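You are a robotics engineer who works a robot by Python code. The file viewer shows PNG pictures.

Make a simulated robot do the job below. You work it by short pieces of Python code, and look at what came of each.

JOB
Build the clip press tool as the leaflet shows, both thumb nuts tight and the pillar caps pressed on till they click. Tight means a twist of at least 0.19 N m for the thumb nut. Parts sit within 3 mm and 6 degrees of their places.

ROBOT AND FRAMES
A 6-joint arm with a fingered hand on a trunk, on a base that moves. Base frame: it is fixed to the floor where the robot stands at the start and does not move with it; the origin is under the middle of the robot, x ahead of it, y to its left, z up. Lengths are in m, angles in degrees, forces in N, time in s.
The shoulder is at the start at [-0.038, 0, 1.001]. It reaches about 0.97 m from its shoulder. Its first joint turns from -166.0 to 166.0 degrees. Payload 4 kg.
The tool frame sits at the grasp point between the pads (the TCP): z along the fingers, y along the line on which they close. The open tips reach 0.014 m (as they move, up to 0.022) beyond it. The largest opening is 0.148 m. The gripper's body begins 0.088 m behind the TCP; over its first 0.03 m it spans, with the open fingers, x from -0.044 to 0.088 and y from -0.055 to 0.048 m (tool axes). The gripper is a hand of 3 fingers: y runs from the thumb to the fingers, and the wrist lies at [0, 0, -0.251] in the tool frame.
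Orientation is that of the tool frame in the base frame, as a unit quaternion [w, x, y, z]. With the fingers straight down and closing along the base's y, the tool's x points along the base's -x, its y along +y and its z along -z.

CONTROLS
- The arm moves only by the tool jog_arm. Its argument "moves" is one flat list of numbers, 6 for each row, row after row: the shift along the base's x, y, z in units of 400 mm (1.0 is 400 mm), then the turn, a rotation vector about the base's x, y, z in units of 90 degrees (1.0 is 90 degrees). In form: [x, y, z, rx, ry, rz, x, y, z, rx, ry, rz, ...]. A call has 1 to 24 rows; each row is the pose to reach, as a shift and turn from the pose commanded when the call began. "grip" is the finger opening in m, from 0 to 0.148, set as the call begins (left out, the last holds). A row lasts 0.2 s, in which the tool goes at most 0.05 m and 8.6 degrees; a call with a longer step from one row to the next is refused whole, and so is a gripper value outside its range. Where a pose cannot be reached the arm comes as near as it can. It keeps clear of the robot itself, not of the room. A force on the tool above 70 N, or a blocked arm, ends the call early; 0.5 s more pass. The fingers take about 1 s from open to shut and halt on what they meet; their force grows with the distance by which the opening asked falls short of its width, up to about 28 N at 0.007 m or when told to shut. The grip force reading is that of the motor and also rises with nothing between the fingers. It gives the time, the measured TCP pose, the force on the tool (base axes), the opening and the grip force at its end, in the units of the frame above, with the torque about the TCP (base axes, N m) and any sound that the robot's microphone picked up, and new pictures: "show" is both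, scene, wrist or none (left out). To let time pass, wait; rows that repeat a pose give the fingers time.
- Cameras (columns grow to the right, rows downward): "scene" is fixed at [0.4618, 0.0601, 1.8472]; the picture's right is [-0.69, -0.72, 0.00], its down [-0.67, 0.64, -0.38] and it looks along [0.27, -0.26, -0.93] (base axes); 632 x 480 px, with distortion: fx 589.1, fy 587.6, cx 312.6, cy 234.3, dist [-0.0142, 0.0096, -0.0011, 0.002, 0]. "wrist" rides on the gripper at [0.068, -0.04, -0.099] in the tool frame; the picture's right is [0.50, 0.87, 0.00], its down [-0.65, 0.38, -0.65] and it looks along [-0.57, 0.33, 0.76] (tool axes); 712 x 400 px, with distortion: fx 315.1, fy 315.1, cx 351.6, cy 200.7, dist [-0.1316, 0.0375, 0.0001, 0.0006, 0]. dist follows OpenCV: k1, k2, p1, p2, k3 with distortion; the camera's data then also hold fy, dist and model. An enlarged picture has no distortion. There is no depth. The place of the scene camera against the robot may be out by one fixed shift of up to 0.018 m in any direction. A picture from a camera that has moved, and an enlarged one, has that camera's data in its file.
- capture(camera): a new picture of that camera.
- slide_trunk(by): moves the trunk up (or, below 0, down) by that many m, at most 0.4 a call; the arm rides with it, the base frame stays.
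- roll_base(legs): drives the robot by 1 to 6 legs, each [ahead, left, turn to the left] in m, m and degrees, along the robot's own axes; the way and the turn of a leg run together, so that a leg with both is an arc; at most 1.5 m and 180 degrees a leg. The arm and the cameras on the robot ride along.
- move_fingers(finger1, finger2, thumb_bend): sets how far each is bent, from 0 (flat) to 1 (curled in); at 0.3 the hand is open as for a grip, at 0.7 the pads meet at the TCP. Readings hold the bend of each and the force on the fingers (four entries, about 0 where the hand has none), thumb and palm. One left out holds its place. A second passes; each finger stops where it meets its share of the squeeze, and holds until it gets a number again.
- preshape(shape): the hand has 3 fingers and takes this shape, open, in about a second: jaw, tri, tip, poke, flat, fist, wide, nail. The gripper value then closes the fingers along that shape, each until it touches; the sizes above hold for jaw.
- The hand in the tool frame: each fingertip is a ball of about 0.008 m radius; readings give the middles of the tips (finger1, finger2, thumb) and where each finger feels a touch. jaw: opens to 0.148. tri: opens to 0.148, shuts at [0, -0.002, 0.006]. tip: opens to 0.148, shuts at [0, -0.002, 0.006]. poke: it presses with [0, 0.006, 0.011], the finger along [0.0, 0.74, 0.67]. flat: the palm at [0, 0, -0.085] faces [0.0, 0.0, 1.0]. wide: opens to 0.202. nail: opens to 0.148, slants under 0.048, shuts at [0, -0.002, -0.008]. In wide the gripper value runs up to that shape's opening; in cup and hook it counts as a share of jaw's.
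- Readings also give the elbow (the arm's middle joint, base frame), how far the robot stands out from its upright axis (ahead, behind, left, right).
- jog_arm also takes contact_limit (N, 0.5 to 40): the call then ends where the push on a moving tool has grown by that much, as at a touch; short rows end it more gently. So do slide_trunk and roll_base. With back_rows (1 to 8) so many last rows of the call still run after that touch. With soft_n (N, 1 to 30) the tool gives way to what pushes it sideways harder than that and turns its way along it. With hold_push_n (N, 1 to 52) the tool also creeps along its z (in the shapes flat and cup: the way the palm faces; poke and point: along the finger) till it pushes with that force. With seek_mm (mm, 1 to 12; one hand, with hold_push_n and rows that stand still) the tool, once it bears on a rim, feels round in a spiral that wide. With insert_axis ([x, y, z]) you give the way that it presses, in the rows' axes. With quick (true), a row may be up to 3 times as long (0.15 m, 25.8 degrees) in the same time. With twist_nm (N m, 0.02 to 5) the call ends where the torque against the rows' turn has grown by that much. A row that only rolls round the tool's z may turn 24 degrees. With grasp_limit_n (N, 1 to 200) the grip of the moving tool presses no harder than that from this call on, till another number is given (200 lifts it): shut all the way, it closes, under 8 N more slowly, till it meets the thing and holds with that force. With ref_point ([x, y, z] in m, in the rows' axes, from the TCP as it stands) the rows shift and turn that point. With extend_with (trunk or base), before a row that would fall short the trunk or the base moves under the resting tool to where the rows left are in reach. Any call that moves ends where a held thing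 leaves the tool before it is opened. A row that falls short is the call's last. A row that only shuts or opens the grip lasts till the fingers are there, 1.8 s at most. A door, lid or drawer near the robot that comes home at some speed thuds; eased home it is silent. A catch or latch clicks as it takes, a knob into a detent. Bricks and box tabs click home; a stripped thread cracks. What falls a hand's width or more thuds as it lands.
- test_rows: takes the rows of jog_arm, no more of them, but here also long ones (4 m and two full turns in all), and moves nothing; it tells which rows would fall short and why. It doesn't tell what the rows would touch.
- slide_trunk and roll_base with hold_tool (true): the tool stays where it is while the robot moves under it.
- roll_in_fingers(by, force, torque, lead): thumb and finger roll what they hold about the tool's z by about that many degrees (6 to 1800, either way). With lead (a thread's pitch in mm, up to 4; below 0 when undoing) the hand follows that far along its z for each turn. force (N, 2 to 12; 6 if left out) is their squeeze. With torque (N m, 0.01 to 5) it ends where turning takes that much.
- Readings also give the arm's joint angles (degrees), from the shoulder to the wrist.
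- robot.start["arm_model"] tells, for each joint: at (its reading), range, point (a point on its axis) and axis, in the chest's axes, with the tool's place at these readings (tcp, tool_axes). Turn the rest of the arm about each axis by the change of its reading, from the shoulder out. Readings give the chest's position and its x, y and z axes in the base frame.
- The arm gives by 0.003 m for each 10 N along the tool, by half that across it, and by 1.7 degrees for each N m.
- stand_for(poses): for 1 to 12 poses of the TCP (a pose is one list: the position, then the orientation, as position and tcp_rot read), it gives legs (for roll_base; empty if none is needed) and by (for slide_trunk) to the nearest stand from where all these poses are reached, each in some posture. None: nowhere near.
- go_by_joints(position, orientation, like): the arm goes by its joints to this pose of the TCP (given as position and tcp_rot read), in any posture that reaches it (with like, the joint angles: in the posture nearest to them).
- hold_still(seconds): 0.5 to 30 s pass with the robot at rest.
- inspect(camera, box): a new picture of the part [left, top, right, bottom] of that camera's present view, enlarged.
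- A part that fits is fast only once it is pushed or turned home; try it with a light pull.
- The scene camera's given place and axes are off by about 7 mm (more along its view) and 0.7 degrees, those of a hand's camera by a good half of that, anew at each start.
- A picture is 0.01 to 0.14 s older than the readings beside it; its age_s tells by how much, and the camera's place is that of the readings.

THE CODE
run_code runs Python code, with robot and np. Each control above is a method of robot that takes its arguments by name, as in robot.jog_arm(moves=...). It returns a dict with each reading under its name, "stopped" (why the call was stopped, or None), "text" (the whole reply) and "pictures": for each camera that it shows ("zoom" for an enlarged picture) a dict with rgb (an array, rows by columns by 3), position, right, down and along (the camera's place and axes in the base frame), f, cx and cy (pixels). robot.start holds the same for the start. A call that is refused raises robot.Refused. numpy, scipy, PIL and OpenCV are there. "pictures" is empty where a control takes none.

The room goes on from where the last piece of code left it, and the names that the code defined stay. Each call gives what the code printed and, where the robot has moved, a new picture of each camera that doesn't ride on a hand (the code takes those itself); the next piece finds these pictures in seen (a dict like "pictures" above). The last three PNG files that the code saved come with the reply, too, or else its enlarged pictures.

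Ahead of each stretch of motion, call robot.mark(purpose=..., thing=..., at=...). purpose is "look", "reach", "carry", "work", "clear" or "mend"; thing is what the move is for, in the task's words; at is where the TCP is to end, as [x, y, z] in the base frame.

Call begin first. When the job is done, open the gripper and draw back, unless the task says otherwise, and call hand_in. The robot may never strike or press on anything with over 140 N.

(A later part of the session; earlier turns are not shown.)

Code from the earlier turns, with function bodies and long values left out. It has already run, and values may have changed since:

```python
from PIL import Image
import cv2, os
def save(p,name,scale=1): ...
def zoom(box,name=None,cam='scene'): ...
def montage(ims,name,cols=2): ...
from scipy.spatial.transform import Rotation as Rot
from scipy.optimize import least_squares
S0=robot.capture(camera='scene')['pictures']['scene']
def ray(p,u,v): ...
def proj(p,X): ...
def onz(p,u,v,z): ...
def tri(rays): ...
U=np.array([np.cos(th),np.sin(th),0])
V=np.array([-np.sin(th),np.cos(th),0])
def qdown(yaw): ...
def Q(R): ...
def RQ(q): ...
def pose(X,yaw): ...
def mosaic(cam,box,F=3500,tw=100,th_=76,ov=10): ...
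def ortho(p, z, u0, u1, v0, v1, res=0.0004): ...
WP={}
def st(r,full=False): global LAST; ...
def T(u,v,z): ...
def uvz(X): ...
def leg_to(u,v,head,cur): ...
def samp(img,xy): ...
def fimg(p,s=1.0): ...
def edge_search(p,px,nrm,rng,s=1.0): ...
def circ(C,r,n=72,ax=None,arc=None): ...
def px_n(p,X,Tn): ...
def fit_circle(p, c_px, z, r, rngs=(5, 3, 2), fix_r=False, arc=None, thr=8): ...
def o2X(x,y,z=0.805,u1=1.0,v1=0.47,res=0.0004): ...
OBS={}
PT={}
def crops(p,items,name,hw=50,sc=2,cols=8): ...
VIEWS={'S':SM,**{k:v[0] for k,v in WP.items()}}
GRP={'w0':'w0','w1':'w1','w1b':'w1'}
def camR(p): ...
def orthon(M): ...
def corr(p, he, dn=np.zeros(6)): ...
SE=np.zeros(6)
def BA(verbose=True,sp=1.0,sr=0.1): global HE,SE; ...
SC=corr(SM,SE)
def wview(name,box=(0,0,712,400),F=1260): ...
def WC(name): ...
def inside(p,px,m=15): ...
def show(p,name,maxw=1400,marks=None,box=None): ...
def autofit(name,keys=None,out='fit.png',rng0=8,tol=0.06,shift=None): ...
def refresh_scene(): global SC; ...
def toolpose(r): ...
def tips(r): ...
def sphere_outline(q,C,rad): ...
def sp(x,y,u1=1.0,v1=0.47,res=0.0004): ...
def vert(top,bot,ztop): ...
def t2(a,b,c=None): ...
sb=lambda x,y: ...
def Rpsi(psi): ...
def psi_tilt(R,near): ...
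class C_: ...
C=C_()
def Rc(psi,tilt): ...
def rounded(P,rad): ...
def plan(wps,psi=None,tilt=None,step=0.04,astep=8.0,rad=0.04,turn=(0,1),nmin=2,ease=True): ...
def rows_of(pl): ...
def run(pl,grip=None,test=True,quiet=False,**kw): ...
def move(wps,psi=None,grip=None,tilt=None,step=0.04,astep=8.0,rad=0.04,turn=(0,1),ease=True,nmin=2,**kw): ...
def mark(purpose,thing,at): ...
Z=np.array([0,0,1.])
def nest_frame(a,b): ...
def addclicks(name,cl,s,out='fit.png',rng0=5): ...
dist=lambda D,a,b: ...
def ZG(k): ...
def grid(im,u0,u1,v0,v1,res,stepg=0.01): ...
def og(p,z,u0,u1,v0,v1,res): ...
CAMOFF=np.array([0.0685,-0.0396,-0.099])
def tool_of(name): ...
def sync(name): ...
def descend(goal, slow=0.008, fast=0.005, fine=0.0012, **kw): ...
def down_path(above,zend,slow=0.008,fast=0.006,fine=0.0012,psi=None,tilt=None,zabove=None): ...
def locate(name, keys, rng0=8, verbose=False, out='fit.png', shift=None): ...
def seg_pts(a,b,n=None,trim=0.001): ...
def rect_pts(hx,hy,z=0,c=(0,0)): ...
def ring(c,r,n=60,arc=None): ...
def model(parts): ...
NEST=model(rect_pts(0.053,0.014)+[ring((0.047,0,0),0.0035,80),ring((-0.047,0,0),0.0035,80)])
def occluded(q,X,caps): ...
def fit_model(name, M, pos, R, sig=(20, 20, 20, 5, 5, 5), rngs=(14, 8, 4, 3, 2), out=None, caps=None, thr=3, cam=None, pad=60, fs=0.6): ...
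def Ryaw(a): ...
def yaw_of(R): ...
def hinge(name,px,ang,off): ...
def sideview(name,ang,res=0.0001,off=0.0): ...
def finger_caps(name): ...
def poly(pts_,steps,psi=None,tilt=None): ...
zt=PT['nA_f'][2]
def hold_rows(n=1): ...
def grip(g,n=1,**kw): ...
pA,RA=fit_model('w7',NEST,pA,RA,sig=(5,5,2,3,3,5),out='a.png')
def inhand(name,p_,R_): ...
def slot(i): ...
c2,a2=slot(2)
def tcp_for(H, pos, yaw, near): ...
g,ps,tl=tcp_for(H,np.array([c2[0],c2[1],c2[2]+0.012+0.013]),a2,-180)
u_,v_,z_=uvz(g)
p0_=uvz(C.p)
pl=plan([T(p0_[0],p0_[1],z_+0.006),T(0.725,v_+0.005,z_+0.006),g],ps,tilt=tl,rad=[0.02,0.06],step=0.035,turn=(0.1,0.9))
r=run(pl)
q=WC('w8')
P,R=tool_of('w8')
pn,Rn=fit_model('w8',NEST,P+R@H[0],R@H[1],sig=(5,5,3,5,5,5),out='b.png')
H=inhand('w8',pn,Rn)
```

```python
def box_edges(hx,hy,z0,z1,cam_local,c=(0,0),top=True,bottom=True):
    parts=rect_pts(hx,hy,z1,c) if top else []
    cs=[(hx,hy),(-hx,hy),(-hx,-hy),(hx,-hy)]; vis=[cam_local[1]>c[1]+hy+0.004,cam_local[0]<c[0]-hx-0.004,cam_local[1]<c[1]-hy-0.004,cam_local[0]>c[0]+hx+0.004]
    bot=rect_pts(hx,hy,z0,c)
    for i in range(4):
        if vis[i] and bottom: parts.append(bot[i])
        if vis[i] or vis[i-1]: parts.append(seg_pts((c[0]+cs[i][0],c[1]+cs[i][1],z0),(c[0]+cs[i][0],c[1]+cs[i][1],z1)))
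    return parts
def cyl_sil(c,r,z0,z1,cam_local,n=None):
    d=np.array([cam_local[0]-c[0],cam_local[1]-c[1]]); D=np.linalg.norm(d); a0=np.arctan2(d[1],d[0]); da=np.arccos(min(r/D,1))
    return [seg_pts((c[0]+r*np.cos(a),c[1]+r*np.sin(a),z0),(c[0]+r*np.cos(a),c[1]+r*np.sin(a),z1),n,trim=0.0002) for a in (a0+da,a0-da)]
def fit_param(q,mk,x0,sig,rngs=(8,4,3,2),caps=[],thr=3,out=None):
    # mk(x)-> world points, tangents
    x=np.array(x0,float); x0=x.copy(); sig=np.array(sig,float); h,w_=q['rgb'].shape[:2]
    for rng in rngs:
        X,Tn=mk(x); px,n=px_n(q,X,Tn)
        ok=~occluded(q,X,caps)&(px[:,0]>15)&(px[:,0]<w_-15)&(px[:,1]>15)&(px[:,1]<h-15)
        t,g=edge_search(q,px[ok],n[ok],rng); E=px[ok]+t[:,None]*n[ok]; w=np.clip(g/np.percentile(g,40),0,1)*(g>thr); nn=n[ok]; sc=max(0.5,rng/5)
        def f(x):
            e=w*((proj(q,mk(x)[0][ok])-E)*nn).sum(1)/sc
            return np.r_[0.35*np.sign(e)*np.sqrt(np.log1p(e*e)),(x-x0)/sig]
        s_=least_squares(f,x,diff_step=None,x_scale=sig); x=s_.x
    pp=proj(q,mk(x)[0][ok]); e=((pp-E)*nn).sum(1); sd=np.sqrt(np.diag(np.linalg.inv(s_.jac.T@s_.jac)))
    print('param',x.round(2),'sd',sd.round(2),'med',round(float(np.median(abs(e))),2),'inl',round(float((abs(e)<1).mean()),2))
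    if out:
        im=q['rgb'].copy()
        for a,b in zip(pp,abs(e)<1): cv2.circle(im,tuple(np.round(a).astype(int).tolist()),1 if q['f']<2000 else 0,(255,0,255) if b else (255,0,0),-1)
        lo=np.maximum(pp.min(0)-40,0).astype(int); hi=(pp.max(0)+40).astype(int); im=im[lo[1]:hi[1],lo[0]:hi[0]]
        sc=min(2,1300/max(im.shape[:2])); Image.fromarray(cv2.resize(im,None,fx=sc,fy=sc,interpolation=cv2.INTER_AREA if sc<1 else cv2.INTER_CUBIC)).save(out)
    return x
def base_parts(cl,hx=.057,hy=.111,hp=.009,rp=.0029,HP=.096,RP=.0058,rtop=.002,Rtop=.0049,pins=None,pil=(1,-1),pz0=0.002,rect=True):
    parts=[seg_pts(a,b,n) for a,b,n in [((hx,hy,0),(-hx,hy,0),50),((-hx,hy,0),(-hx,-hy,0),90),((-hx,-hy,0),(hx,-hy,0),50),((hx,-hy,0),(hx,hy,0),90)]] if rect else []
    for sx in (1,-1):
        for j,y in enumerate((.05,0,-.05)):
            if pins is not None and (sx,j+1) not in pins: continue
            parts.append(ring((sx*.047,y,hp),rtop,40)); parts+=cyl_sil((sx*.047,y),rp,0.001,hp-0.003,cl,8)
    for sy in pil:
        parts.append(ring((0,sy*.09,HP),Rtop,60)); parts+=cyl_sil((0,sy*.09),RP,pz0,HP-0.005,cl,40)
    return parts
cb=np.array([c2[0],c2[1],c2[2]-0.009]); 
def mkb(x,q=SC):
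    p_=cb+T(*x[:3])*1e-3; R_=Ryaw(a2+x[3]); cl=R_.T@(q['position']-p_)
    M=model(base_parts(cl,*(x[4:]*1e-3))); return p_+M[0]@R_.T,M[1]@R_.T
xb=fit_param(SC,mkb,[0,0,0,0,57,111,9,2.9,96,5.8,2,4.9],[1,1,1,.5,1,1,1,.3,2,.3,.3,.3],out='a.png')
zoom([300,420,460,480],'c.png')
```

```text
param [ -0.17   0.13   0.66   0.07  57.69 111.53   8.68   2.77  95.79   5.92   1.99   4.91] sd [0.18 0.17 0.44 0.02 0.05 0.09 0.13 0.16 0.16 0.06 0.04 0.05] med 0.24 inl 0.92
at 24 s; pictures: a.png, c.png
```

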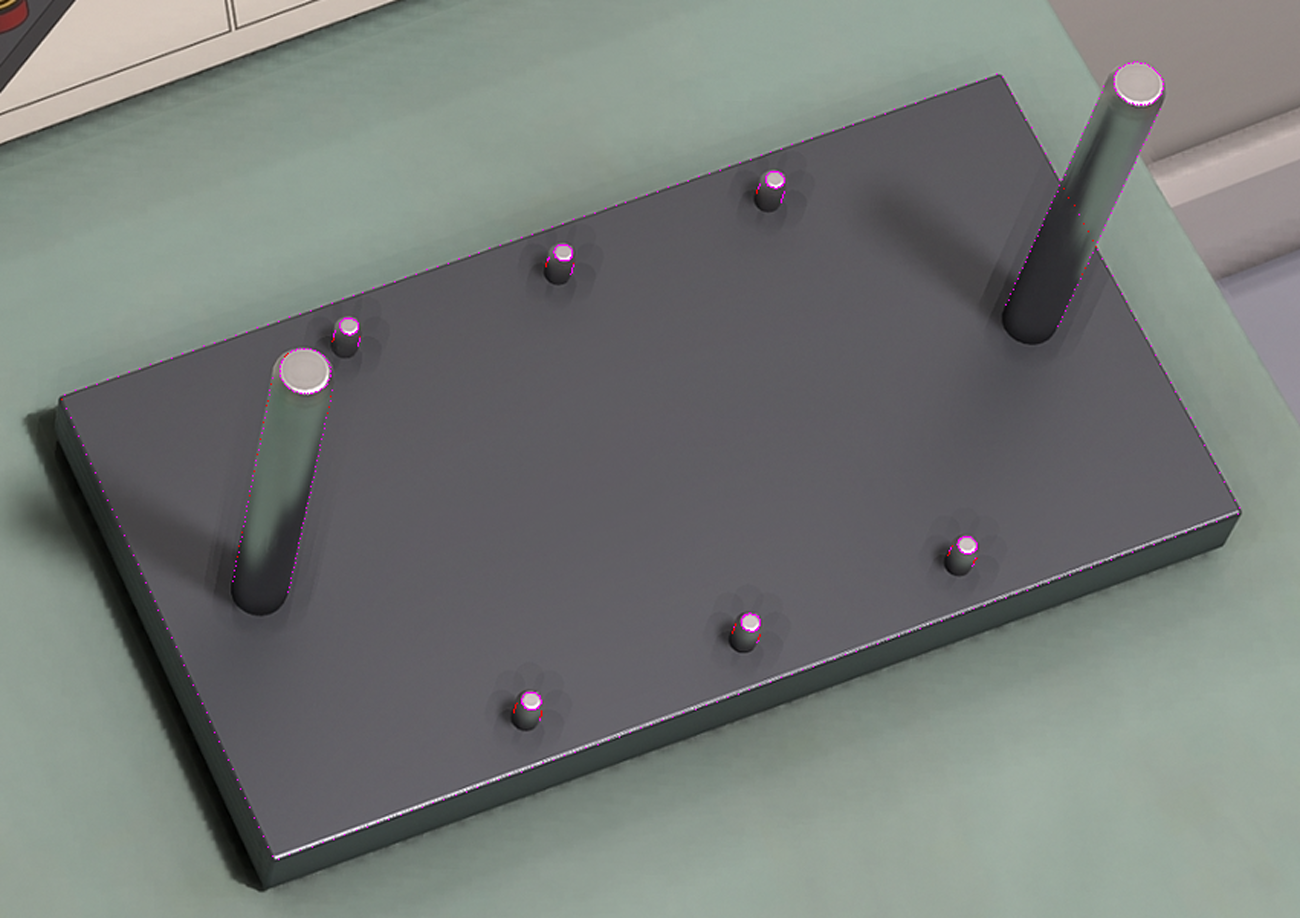

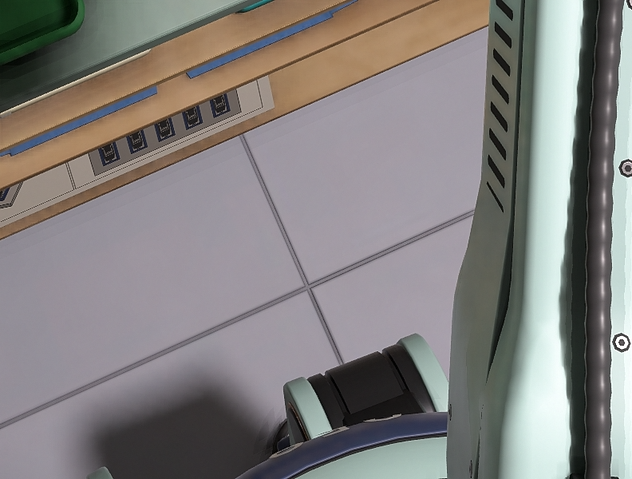

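```python
PB=cb+T(*xb[:3])*1e-3; AB=a2+xb[3]; RB=Ryaw(AB); BD=dict(zip(['hx','hy','hp','rp','HP','RP','rtop','Rtop'],xb[4:]*1e-3)); BD['rp']=0.0029
print(uvz(PB),AB)
def fit_base(name,out=None,extra=None,sig=(2,2,2,.15,.15,.2),rngs=(16,10,5,3,2),caps=None,**kw):
    q=WC(name); cl=RB.T@(q['position']-PB); k=dict(BD); k.update(kw)
    M=model(base_parts(cl,**k)+(extra(cl) if extra else []))
    return fit_model(name,M,PB,RB,sig=sig,out=out,rngs=rngs,caps=caps)
def nest_model(cl,h=0.013,r=0.00347):
    return model(box_edges(0.0529,0.0139,-h,0,cl)+[ring((0.047,0,0),r,60),ring((-0.047,0,0),r,60),seg_pts((0.041,-0.014,0),(0.041,0.014,0)),seg_pts((-0.041,-0.014,0),(-0.041,0.014,0))])
def boxcaps(p_,R_,hx,rad,z=-0.0065): return [(p_+R_@np.array([-hx+rad*.5,0,z]),p_+R_@np.array([hx-rad*.5,0,z]),rad)]
pb,Rb=fit_base('w8','a.png',pins=[(1,1),(1,3)],pil=(1,),caps=boxcaps(pn,Rn,0.053,0.018))
q=WC('w8'); fimg(q)
def mkn(x):
    A=np.stack([U,V,Z],1); p_=pn+A@x[:3]*1e-3; R_=Rot.from_rotvec(A@x[3:6],degrees=True).as_matrix()@Rn
    cl=Rn.T@(q['position']-pn); M=nest_model(cl); X=M[0].copy(); X[:,2]*=x[6]/13
    return p_+X@R_.T,M[1]@R_.T
xn=fit_param(q,mkn,[0,0,0,0,0,0,13],[2,2,2,3,3,3,1],caps=finger_caps('w8'),out='b.png')
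pn,Rn=fit_model('w8',nest_model(Rn.T@(q['position']-pn),xn[6]*1e-3),pn,Rn,sig=(5,5,3,5,5,5))
def rel(pb,Rb,pn,Rn):
    t=Rb.T@(pn-pb); rv=Rot.from_matrix(Rb.T@Rn).as_rotvec(degrees=True); print('rel mm',(t*1000).round(2),'rot',rv.round(2)); return t,rv
rel(pb,Rb,pn,Rn)
```

```text
[ 0.8136 -0.1639  0.8392] -1.1011963498081478
fit w8 uvz [ 0.8116 -0.1645  0.8378] dx [-2.03 -0.6  -1.45 -0.08 -0.14 -0.17] sd [0.05 0.03 0.09 0.03 0.06 0.03] n 277 med 0.67 inl 0.61
param [ 0.02  0.11  0.15 -0.12 -0.11  0.03 14.16] sd [0.08 0.03 0.12 0.15 0.08 0.03 0.15] med 0.33 inl 0.71
fit w8 uvz [ 0.8136 -0.1632  0.8707] dx [ 0.02  0.1   0.13 -0.12 -0.1   0.03] sd [0.06 0.03 0.1  0.17 0.08 0.04] n 486 med 0.33 inl 0.72
rel mm [ 2.1   1.26 32.92] rot [1.13 0.6  0.04]
at 24 s; pictures: a.png, b.png
```

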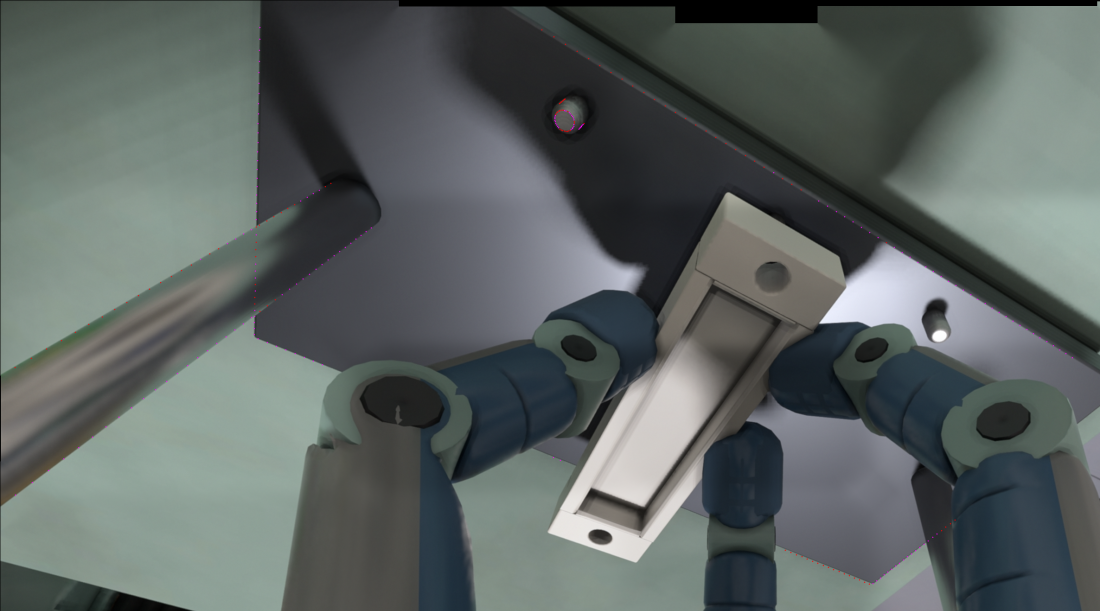

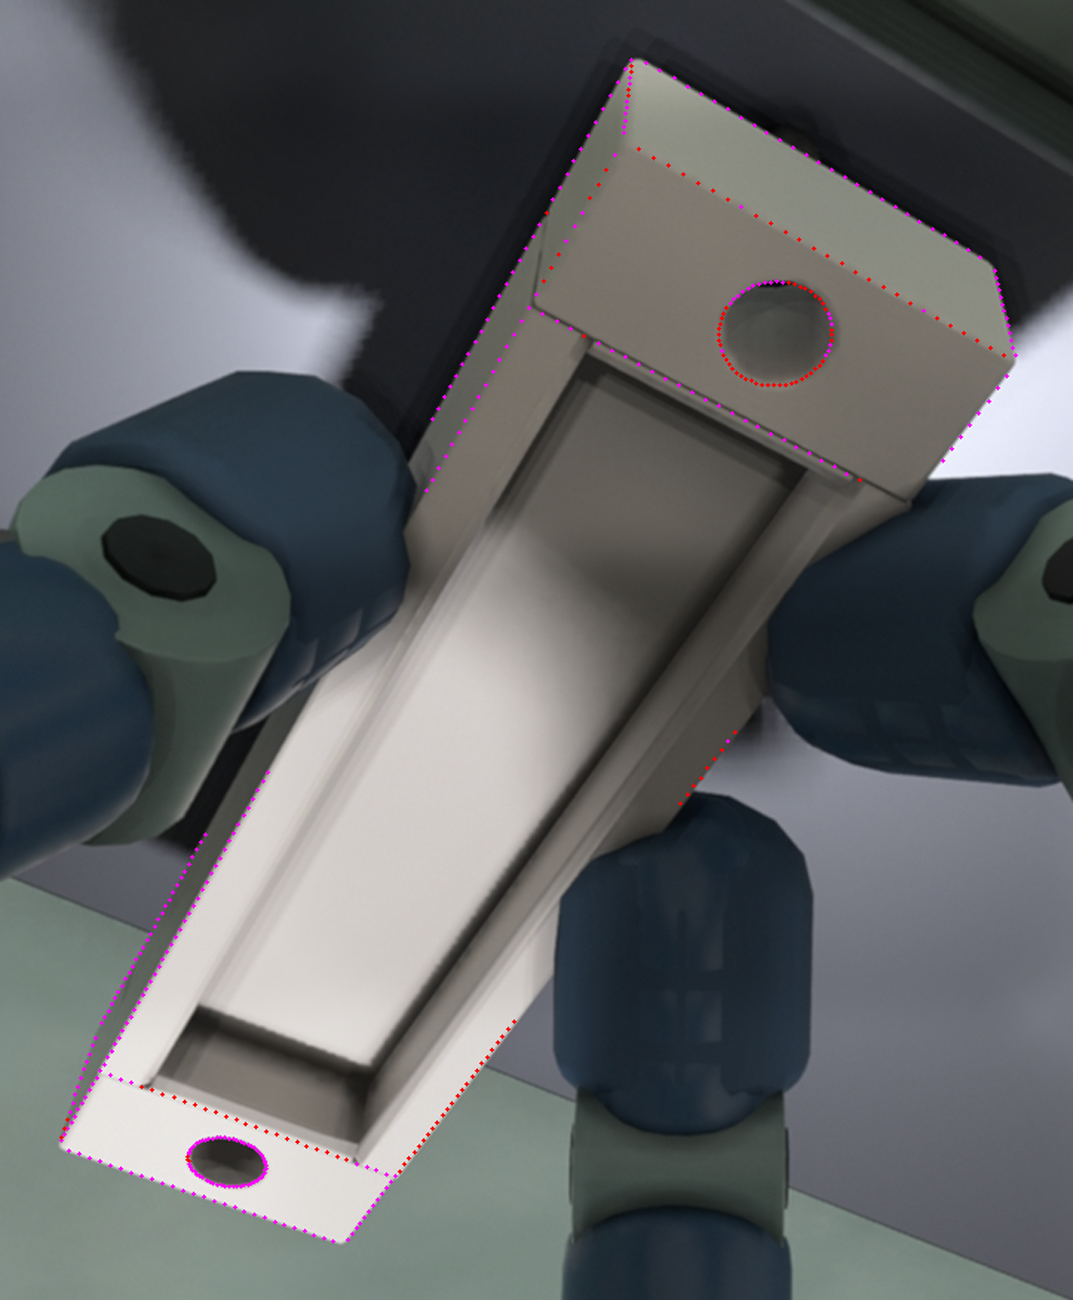

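```python
def scene_at(X,half=0.07,F=3500):
    c=proj(corr(S0,SE),X)[0]; hp=half*590/np.linalg.norm(X-S0['position'])
    box=[max(0,c[0]-max(hp,50)),max(0,c[1]-max(hp,38)),min(632,c[0]+max(hp,50)),min(480,c[1]+max(hp,38))]
    q=corr(mosaic('scene',box,F=F),SE); fimg(q); return q
qs=scene_at(PB+0.02*Z,0.12)
pn_map=PB+RB@(Rb.T@(pn-pb)); Rn_map=RB@Rb.T@Rn
print(uvz(pn_map))
ps_,Rs_=fit_model('S',nest_model(Rn_map.T@(qs['position']-pn_map),0.014),pn_map,Rn_map,sig=(2,2,0.1,0.1,0.1,1),cam=qs,out='a.png',rngs=(5,3,2))
q=WC('w8'); items={}
for nm,loc in [('1f',(0.047,0.05,BD['hp'])),('3f',(0.047,-0.05,BD['hp']))]:
    X=pb+Rb@np.array(loc); items[nm]=(proj(q,X)[0],proj(q,circ(X,0.002,30)[0]))
crops(q,items,'b.png',hw=60,sc=4,cols=2)
```

```text
[ 0.8157 -0.1626  0.8722]
fit S uvz [ 0.8153 -0.1626  0.8722] dx [-0.43  0.03 -0.   -0.02  0.   -0.26] sd [0.08 0.06 0.1  0.1  0.09 0.09] n 614 med 0.48 inl 0.69
at 24 s; pictures: a.png, b.png
```

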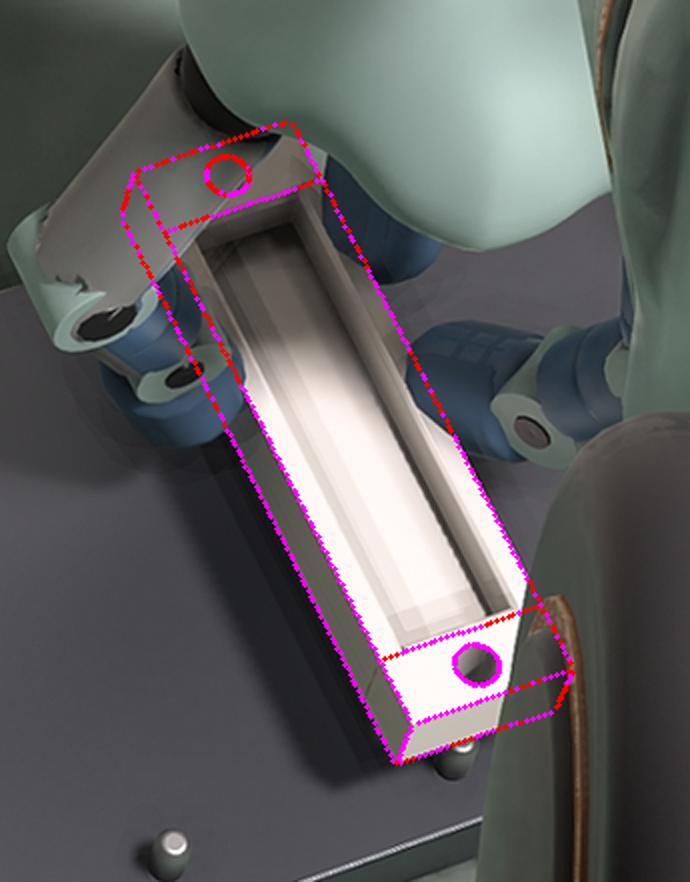

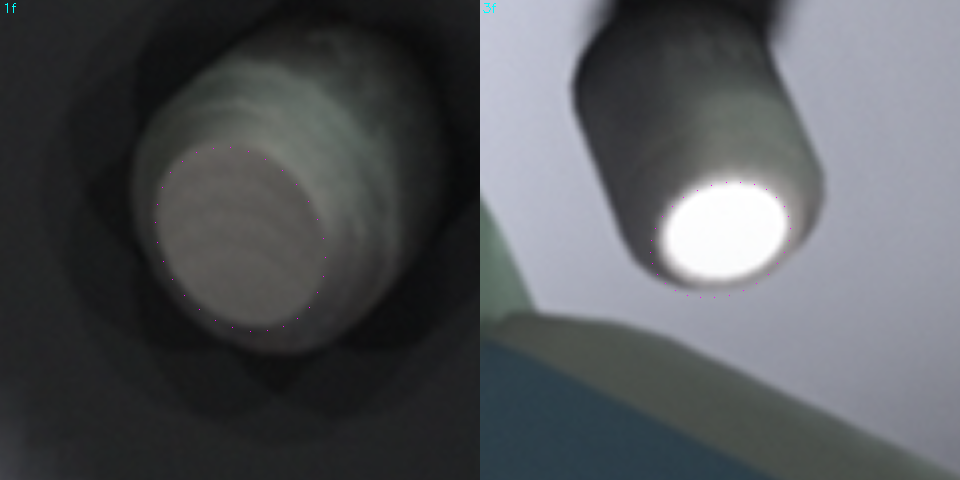

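```python
def corrected(name,pn,Rn,p_des,R_des):
    P,R=tool_of(name); dR=R_des@Rn.T; P2=p_des+dR@(P-pn)
    ps,tl=psi_tilt(Rot.from_matrix(dR)*Rc(C.psi,C.tilt),C.psi); tl=tl*np.array([1,1,0])
    return C.p+(P2-P),ps,tl
g,ps,tl=corrected('w8',pn-0.0002*U,Rn,pb+Rb@np.array([0,0,0.014]),Rb); print(uvz(g-C.p)*1000,ps,uvz(tl))
mark('carry','nest onto the middle pins',g)
pl=down_path(g+0.0135*Z,g[2]-0.001,slow=0.0145,fast=0.003,fine=0.0016,psi=ps,tilt=tl); print(len(pl))
r=run(pl,contact_limit=4); print('left mm',(C.p[2]-g[2])*1000,r['finger forces'])
p=wview('w9'); P,R=tool_of('w9')
pn,Rn=fit_model('w9',nest_model(Rb.T@(WC('w9')['position']-pb),0.014),P+R@H[0],R@H[1],sig=(5,5,3,5,5,5),out='b.png')
pb,Rb=fit_base('w9','a.png',pins=[(1,1),(1,3)],pil=(1,),caps=boxcaps(pn,Rn,0.053,0.018)); rel(pb,Rb,pn,Rn)
```

```text
[ -1.9095  -1.2216 -18.5666] -181.99847040689667 [ 1.0935 -0.4398 -0.    ]
12
t 26.8 stop None | uvz [ 0.8288 -0.1745  0.8542] F [1.3, -0.1, 0.8] T [-0.02, 0.0, 0.04] w 0.0332 gf 14.5 
    read-cmd mm [ 0.7015 -1.1828 -0.0552] psi -181.95 -182.0 tilt [ 1.1876 -0.1421] j [27.4, 59.6, 0.0, 61.5, 4.7, 54.2, 62.1] chest z 1.1541
left mm -1.0000000000000009 [9.3, 9.5, 0.1, 0.0, 18.9, 0.0]
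fit w9 uvz [ 0.8124 -0.1649  0.8528] dx [ 0.08  0.11  0.19 -0.01 -0.06  0.1 ] sd [0.05 0.03 0.1  0.16 0.07 0.03] n 487 med 0.33 inl 0.72
fit w9 uvz [ 0.8119 -0.1645  0.838 ] dx [-1.65 -0.64 -1.29  0.13 -0.09 -0.19] sd [0.07 0.05 0.12 0.04 0.06 0.03] n 246 med 0.7 inl 0.64
rel mm [ 0.51 -0.41 14.8 ] rot [-0.01 -0.09  0.14]
at 27 s; pictures: scene, b.png, a.png
```

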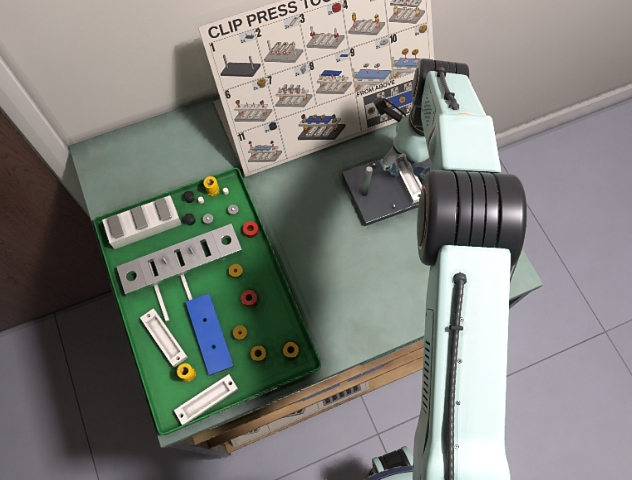

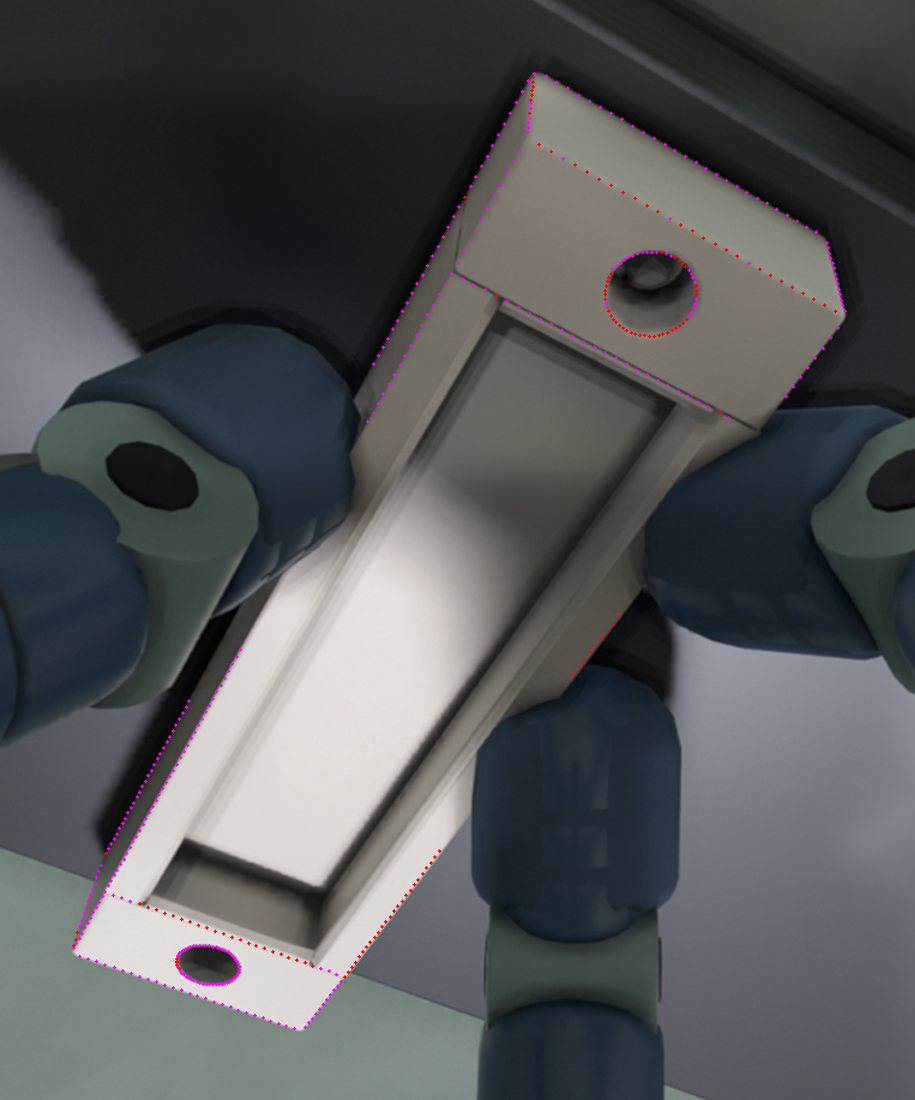

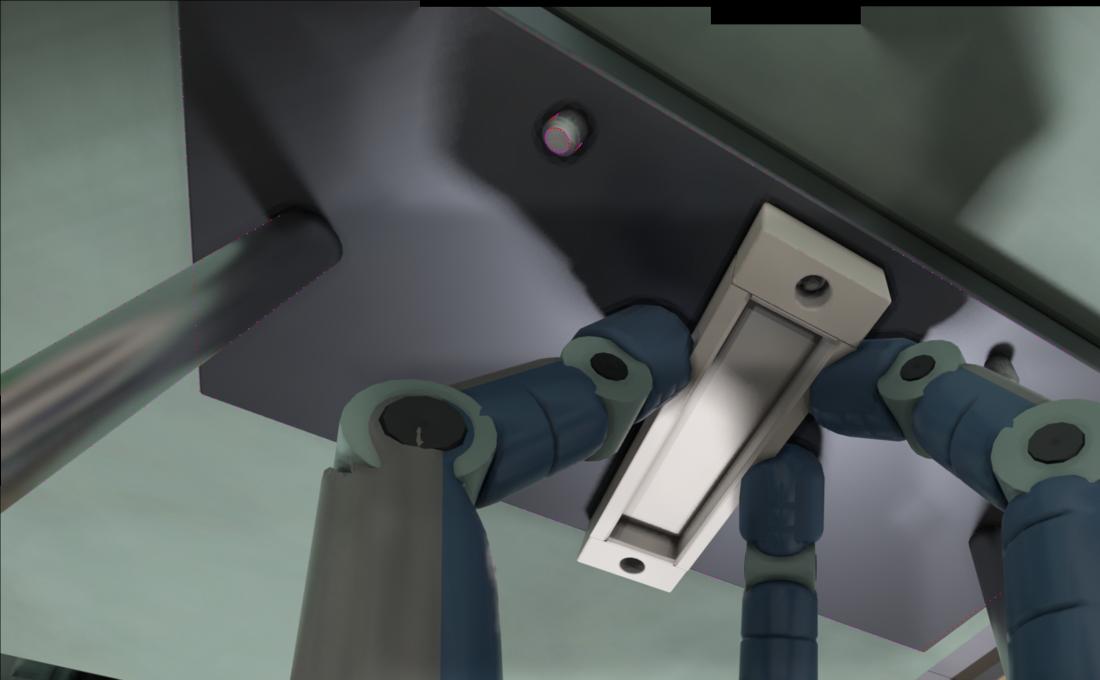

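```python
C.off=np.zeros(3)
top=C.p.copy(); top[2]=0.965; top+=0.0012*V
mark('clear','first nest',top)
pl=hold_rows()+plan([C.p+0.0012*V+0.012*Z,top],tilt=np.zeros(3),step=0.035,rad=0.004,turn=(0.2,1))
r=run(pl,grip=0.052)
cB,angB=nest_frame('nB_f','nB_n'); print(uvz(cB),angB)
Rm=Rpsi(angB).as_matrix(); gB=cB+0.0085*Rm[:,1]; gB[2]=0.893
mark('reach','second nest',gB)
pl=plan([T(0.76,0.0,0.975),np.r_[gB[:2],0.955],gB],angB,astep=8.55,rad=0.07,turn=(0,1),ease=False); print(len(pl))
r=run(pl,grip=0.052)
p=wview('w10'); locate('w10',['nB_f','nB_n','plL','spr2','bl_f'],rng0=14); P,R,ps,tl=sync('w10')
show(WC('w10'),'a.png',marks={k:PT[k] for k in PT},maxw=1400)
```

```text
t 29.2 stop None | uvz [ 0.8268 -0.1735  0.9631] F [-0.1, 0.5, 0.6] T [0.0, 0.01, 0.02] w 0.0518 gf 0.0 
    read-cmd mm [-1.2279 -1.3209 -1.9   ] psi -181.95 -182.0 tilt [-0.2061 -0.1522] j [27.2, 49.6, 0.0, 62.5, 2.8, 62.7, 63.7] chest z 1.1541
[0.6954 0.3619 0.8384] 15.361202054551871
24
t 34.6 stop None | uvz [0.6923 0.3697 0.8926] F [0.9, -0.2, 0.1] T [-0.02, 0.05, -0.02] w 0.0518 gf 0.1 
    read-cmd mm [-0.8244 -0.4074 -0.4   ] psi 15.63 15.36 tilt [ 0.1452 -0.0719] j [-29.0, 37.5, 0.0, 102.1, -4.6, 35.4, -72.9] chest z 1.1541
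locate w10 dn [-0.9673  1.7187  0.6705 -0.0127 -0.0479 -0.0804] {'nB_f': 0.17, 'nB_n': 0.1, 'plL': 0.11, 'spr2': 0.13, 'bl_f': 0.03}
cam tcp [0.691  0.3705 0.8926] minus cmd [-2.1451  0.4561 -0.4032] psi 15.65 tilt [ 0.0432 -0.0866]
at 35 s; pictures: scene, fit.png, a.png
```

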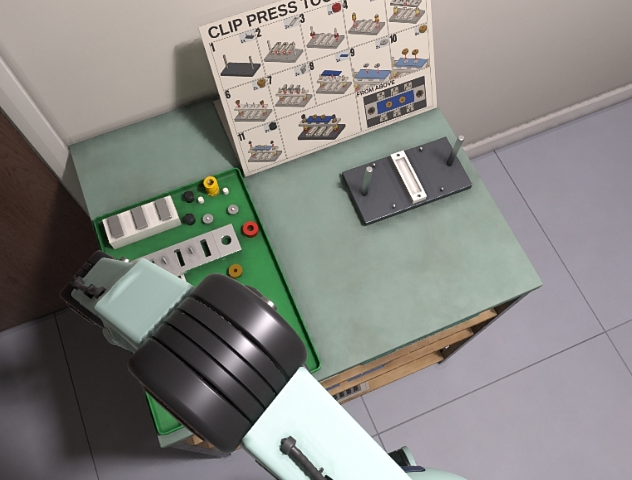

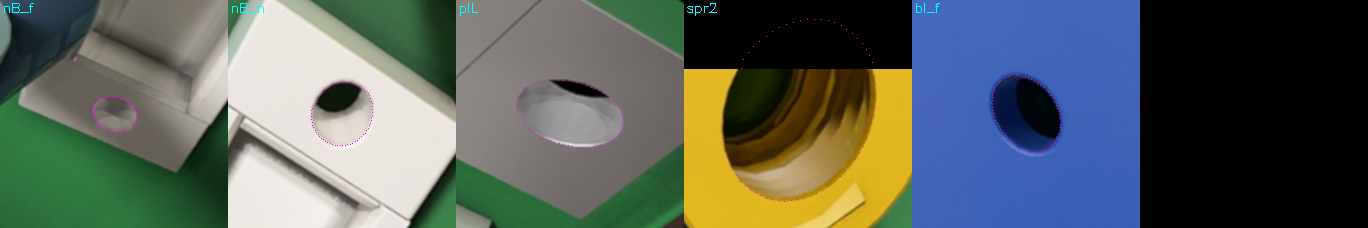

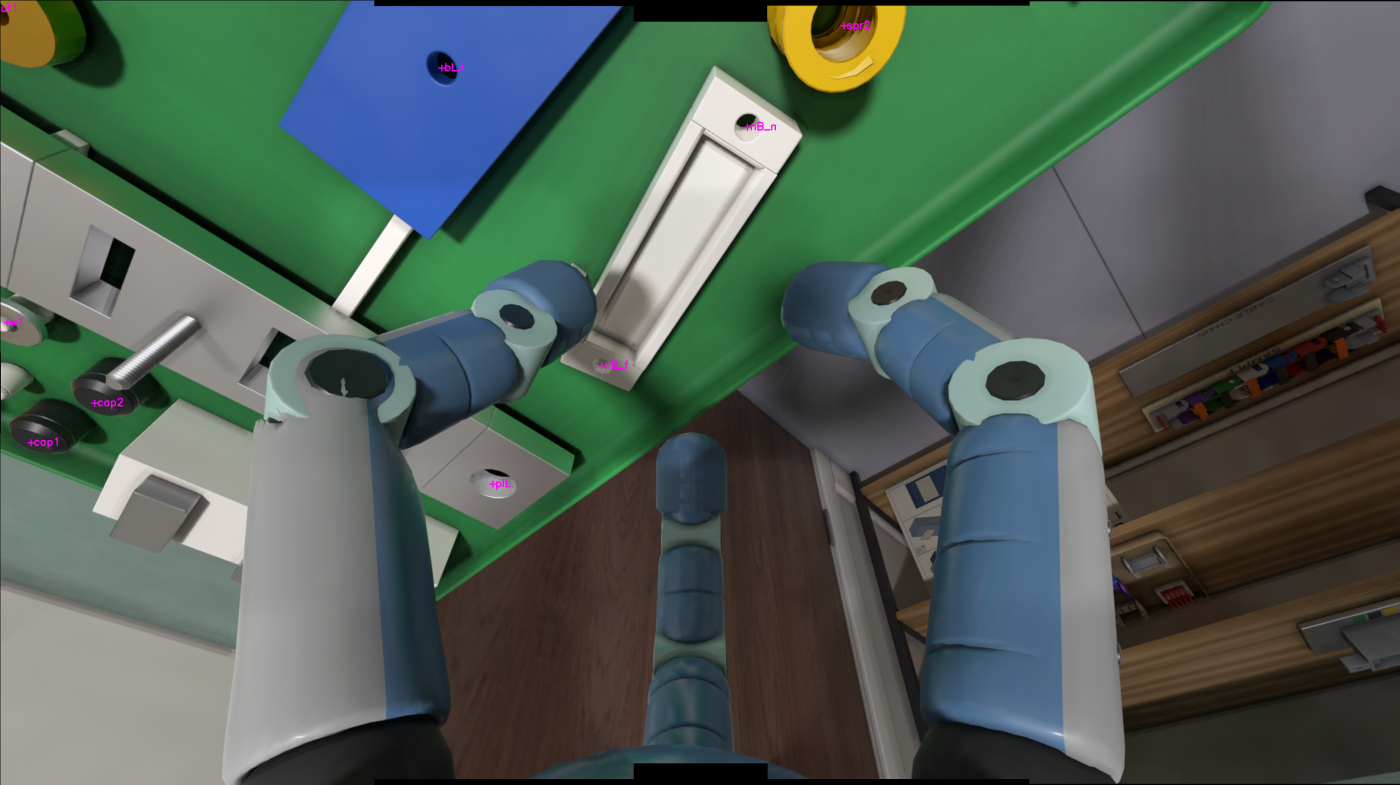

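```python
ob=locate('w10',['nB_f','nB_n','plL','bl_f'],rng0=14,out=None)
for k,c in ob.items(): OBS[('w10',k)]=c
for v in ['w5','w6','w7','w8','w9']: GRP.pop(v,None); VIEWS.pop(v,None)
BA(); refresh_scene()
P,R,ps,tl=sync('w10')
cB,angB=nest_frame('nB_f','nB_n'); Rm=Rpsi(angB).as_matrix(); g=cB+0.0085*Rm[:,1]; g[2]=cB[2]+0.0014
C.p=P.copy(); C.psi=ps
mark('reach','second nest',g)
pl=down_path(g+0.03*Z,g[2],slow=0.006,fast=0.008,fine=0.003,psi=angB); print(len(pl))
r=run(pl,contact_limit=4)
if not r['stopped']:
    r=grip(0.025,grasp_limit_n=14)
    p=wview('w11'); P,R=tool_of('w11')
    pn,Rn=fit_model('w11',nest_model(Ryaw(angB).T@(WC('w11')['position']-cB),0.014),cB,Ryaw(angB),sig=(5,5,3,5,5,5),out='a.png',rngs=(24,14,8,4,3,2)); H=inhand('w11',pn,Rn)
```

```text
locate w10 dn [-1.0847  1.5846  0.5949  0.0104 -0.082  -0.0522] {'nB_f': 0.16, 'nB_n': 0.05, 'plL': 0.09, 'bl_f': 0.07}
S rms mm 0.044 {}
w0 rms mm 0.02 {}
w1 rms mm 0.034 {}
w1b rms mm 0.005 {}
w2 rms mm 0.024 {}
w3 rms mm 0.023 {}
w4 rms mm 0.011 {}
w10 rms mm 0.049 {}
HE [ 1.4246 -2.4849 -7.3533 -0.1218 -0.1801 -0.3387] +- [0.5456 0.5837 0.5663 0.0593 0.1237 0.1415]
SE [12.6175  4.6312 -1.4999  0.1819  0.6421 -0.0137] +- [1.4107 1.4797 0.7323 0.0803 0.093  0.1652]
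w0 [ 0.9085  0.434   0.6674 -0.0159  0.0453  0.0229]
w1 [-0.4966  0.001   0.3398  0.0091 -0.0411  0.0089]
w10 [-0.6949  0.8538  0.4147 -0.0033 -0.0831 -0.0456]
w2 [-0.2231 -1.1321  0.3865 -0.0287  0.0312 -0.0387]
w3 [ 0.1885 -0.0665 -0.8609 -0.0125 -0.018   0.0146]
w4 [ 0.4062 -0.0501 -0.5117 -0.0105 -0.0115  0.0465]
cam tcp [0.6915 0.3699 0.8924] minus cmd [-1.5563 -0.1757 -0.6093] psi 15.68 tilt [ 0.0649 -0.1157]
9
t 37.2 stop None | uvz [0.695  0.3685 0.8396] F [0.2, 0.3, 0.3] T [0.02, 0.0, 0.0] w 0.0518 gf 0.1 
    read-cmd mm [ 1.293  -1.341  -0.1873] psi 15.05 15.24 tilt [ 0.1449 -0.0727] j [-28.4, 43.9, 0.0, 100.8, -5.2, 30.3, -72.2] chest z 1.1541
t 38.3 stop None | uvz [0.6948 0.3684 0.8396] F [-0.4, 0.3, 0.0] T [0.01, 0.0, 0.01] w 0.0361 gf 14.2 
    tips [[0.0126, 0.012, 0.0013], [-0.012, 0.0124, 0.0021], [0.0001, -0.0262, 0.0046]] ff [7.3, 7.1, 0.0, 0.0, 14.4] touch [[0.0117, 0.0073, 0.0054], [-0.0126, 0.0068, 0.0038], [0.0001, -0.0211, 0.005]]
fit w11 uvz [0.6964 0.3623 0.8407] dx [ 0.45  0.64  2.27  3.26  0.21 -0.16] sd [0.02 0.03 0.08 0.12 0.08 0.03] n 485 med 0.4 inl 0.73
in hand mm [ 0.6976 -7.1145 -0.0718] axis z in tool [ 0.5882 -3.0339] yaw -179.83
at 38 s; pictures: scene, a.png
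```

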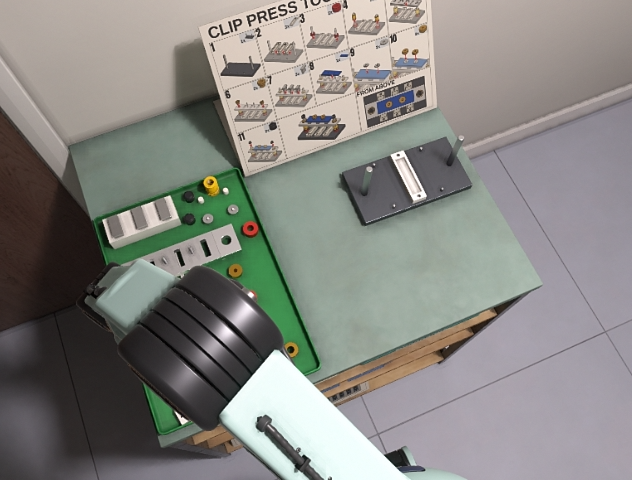

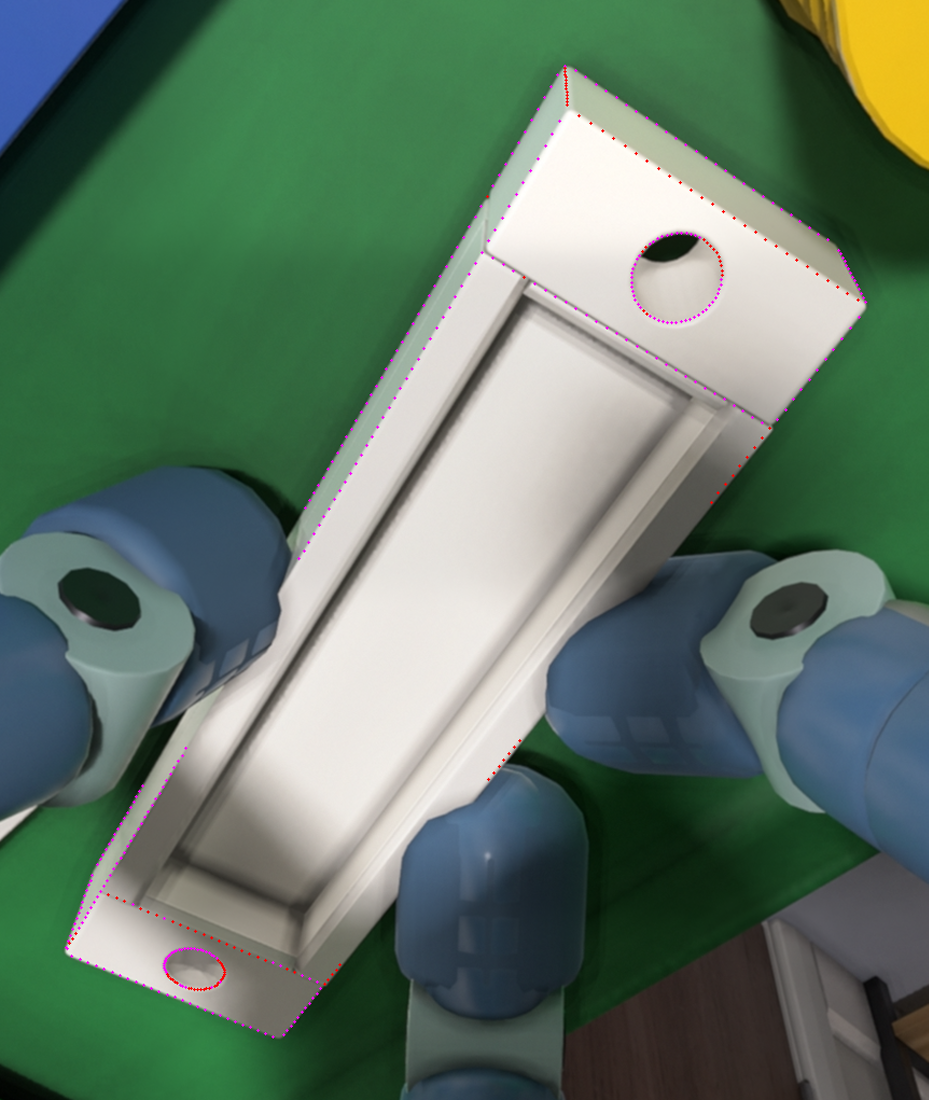

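```python
PBW=np.array([0.8119,-0.1645,0.8380]); PB=T(*((uvz(PB)+PBW)/2)); print(uvz(PB))
def bpt(x,y,z): return PB+RB@np.array([x,y,z])
def relax(H,deg):
    t,Rr=H; rv=Rot.from_matrix(Rr); zt_=Rr[:,2]
    ax=np.cross(zt_,[0,0,-1.]); n=np.linalg.norm(ax)
    return t,Rot.from_rotvec(ax/n*min(np.radians(deg),np.arcsin(n))).as_matrix()@Rr
Hh=relax(H,1.5); Hh=(Hh[0]+np.array([0,-0.0015,0.0005]),Hh[1])
g,ps,tl=tcp_for(Hh,bpt(0,0.05,0.0087+0.008+0.014),AB,0); tl=tl*np.array([1,1,0]); print(uvz(g),ps,uvz(tl))
mark('carry','second nest to the left pins',g)
u_,v_,z_=uvz(g); p0_=uvz(C.p)
pl=plan([T(p0_[0],p0_[1],0.92),T(0.79,0.02,0.978),T(u_,v_,0.978),g],ps,tilt=tl,rad=[0.05,0.08,0.022],step=0.04,turn=(0.1,0.8)); print(len(pl))
r=run(pl); print(r['fingertips'],r['finger forces'])
p=wview('w12'); q=WC('w12'); P,R=tool_of('w12')
pn,Rn=fit_model('w12',nest_model(H[1].T@(CAMOFF-H[0]),0.014),P+R@H[0],R@H[1],sig=(5,5,3,5,5,5),out='b.png',rngs=(20,14,8,4,3,2)); H=inhand('w12',pn,Rn)
show(q,'a.png',marks={str(i):bpt(x,y,BD['hp']) for i,(x,y) in enumerate([(a,b) for a in (.047,-.047) for b in (.05,0,-.05)])},maxw=1500)
```

```text
[ 0.8127 -0.1642  0.8386]
[ 0.8145 -0.1056  0.8695] -0.9412507720272458 [-1.5576  0.3287 -0.    ]
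18
t 42.4 stop None | uvz [ 0.8147 -0.107   0.8714] F [-0.8, -1.4, -0.6] T [-0.01, 0.0, 0.0] w 0.0338 gf 14.1 
    read-cmd mm [ 0.1373 -1.3786  1.887 ] psi -0.78 -0.94 tilt [-1.702   0.3848] j [21.2, 51.1, 0.0, 76.1, 0.5, 47.2, -110.3] chest z 1.1541
[[0.0103, 0.0123, 0.0007], [-0.0108, 0.0114, 0.0019], [0.0004, -0.0257, 0.006]] [7.1, 7.6, 0.0, 0.0, 14.6, 0.0]
fit w12 uvz [ 0.8136 -0.1141  0.8703] dx [ 0.15 -0.37 -0.52  1.07  1.53  0.37] sd [0.03 0.03 0.09 0.13 0.07 0.03] n 474 med 0.34 inl 0.77
in hand mm [ 0.5371 -7.4625  0.4582] axis z in tool [-0.9736 -4.0686] yaw 179.74
at 42 s; pictures: scene, b.png, a.png
```

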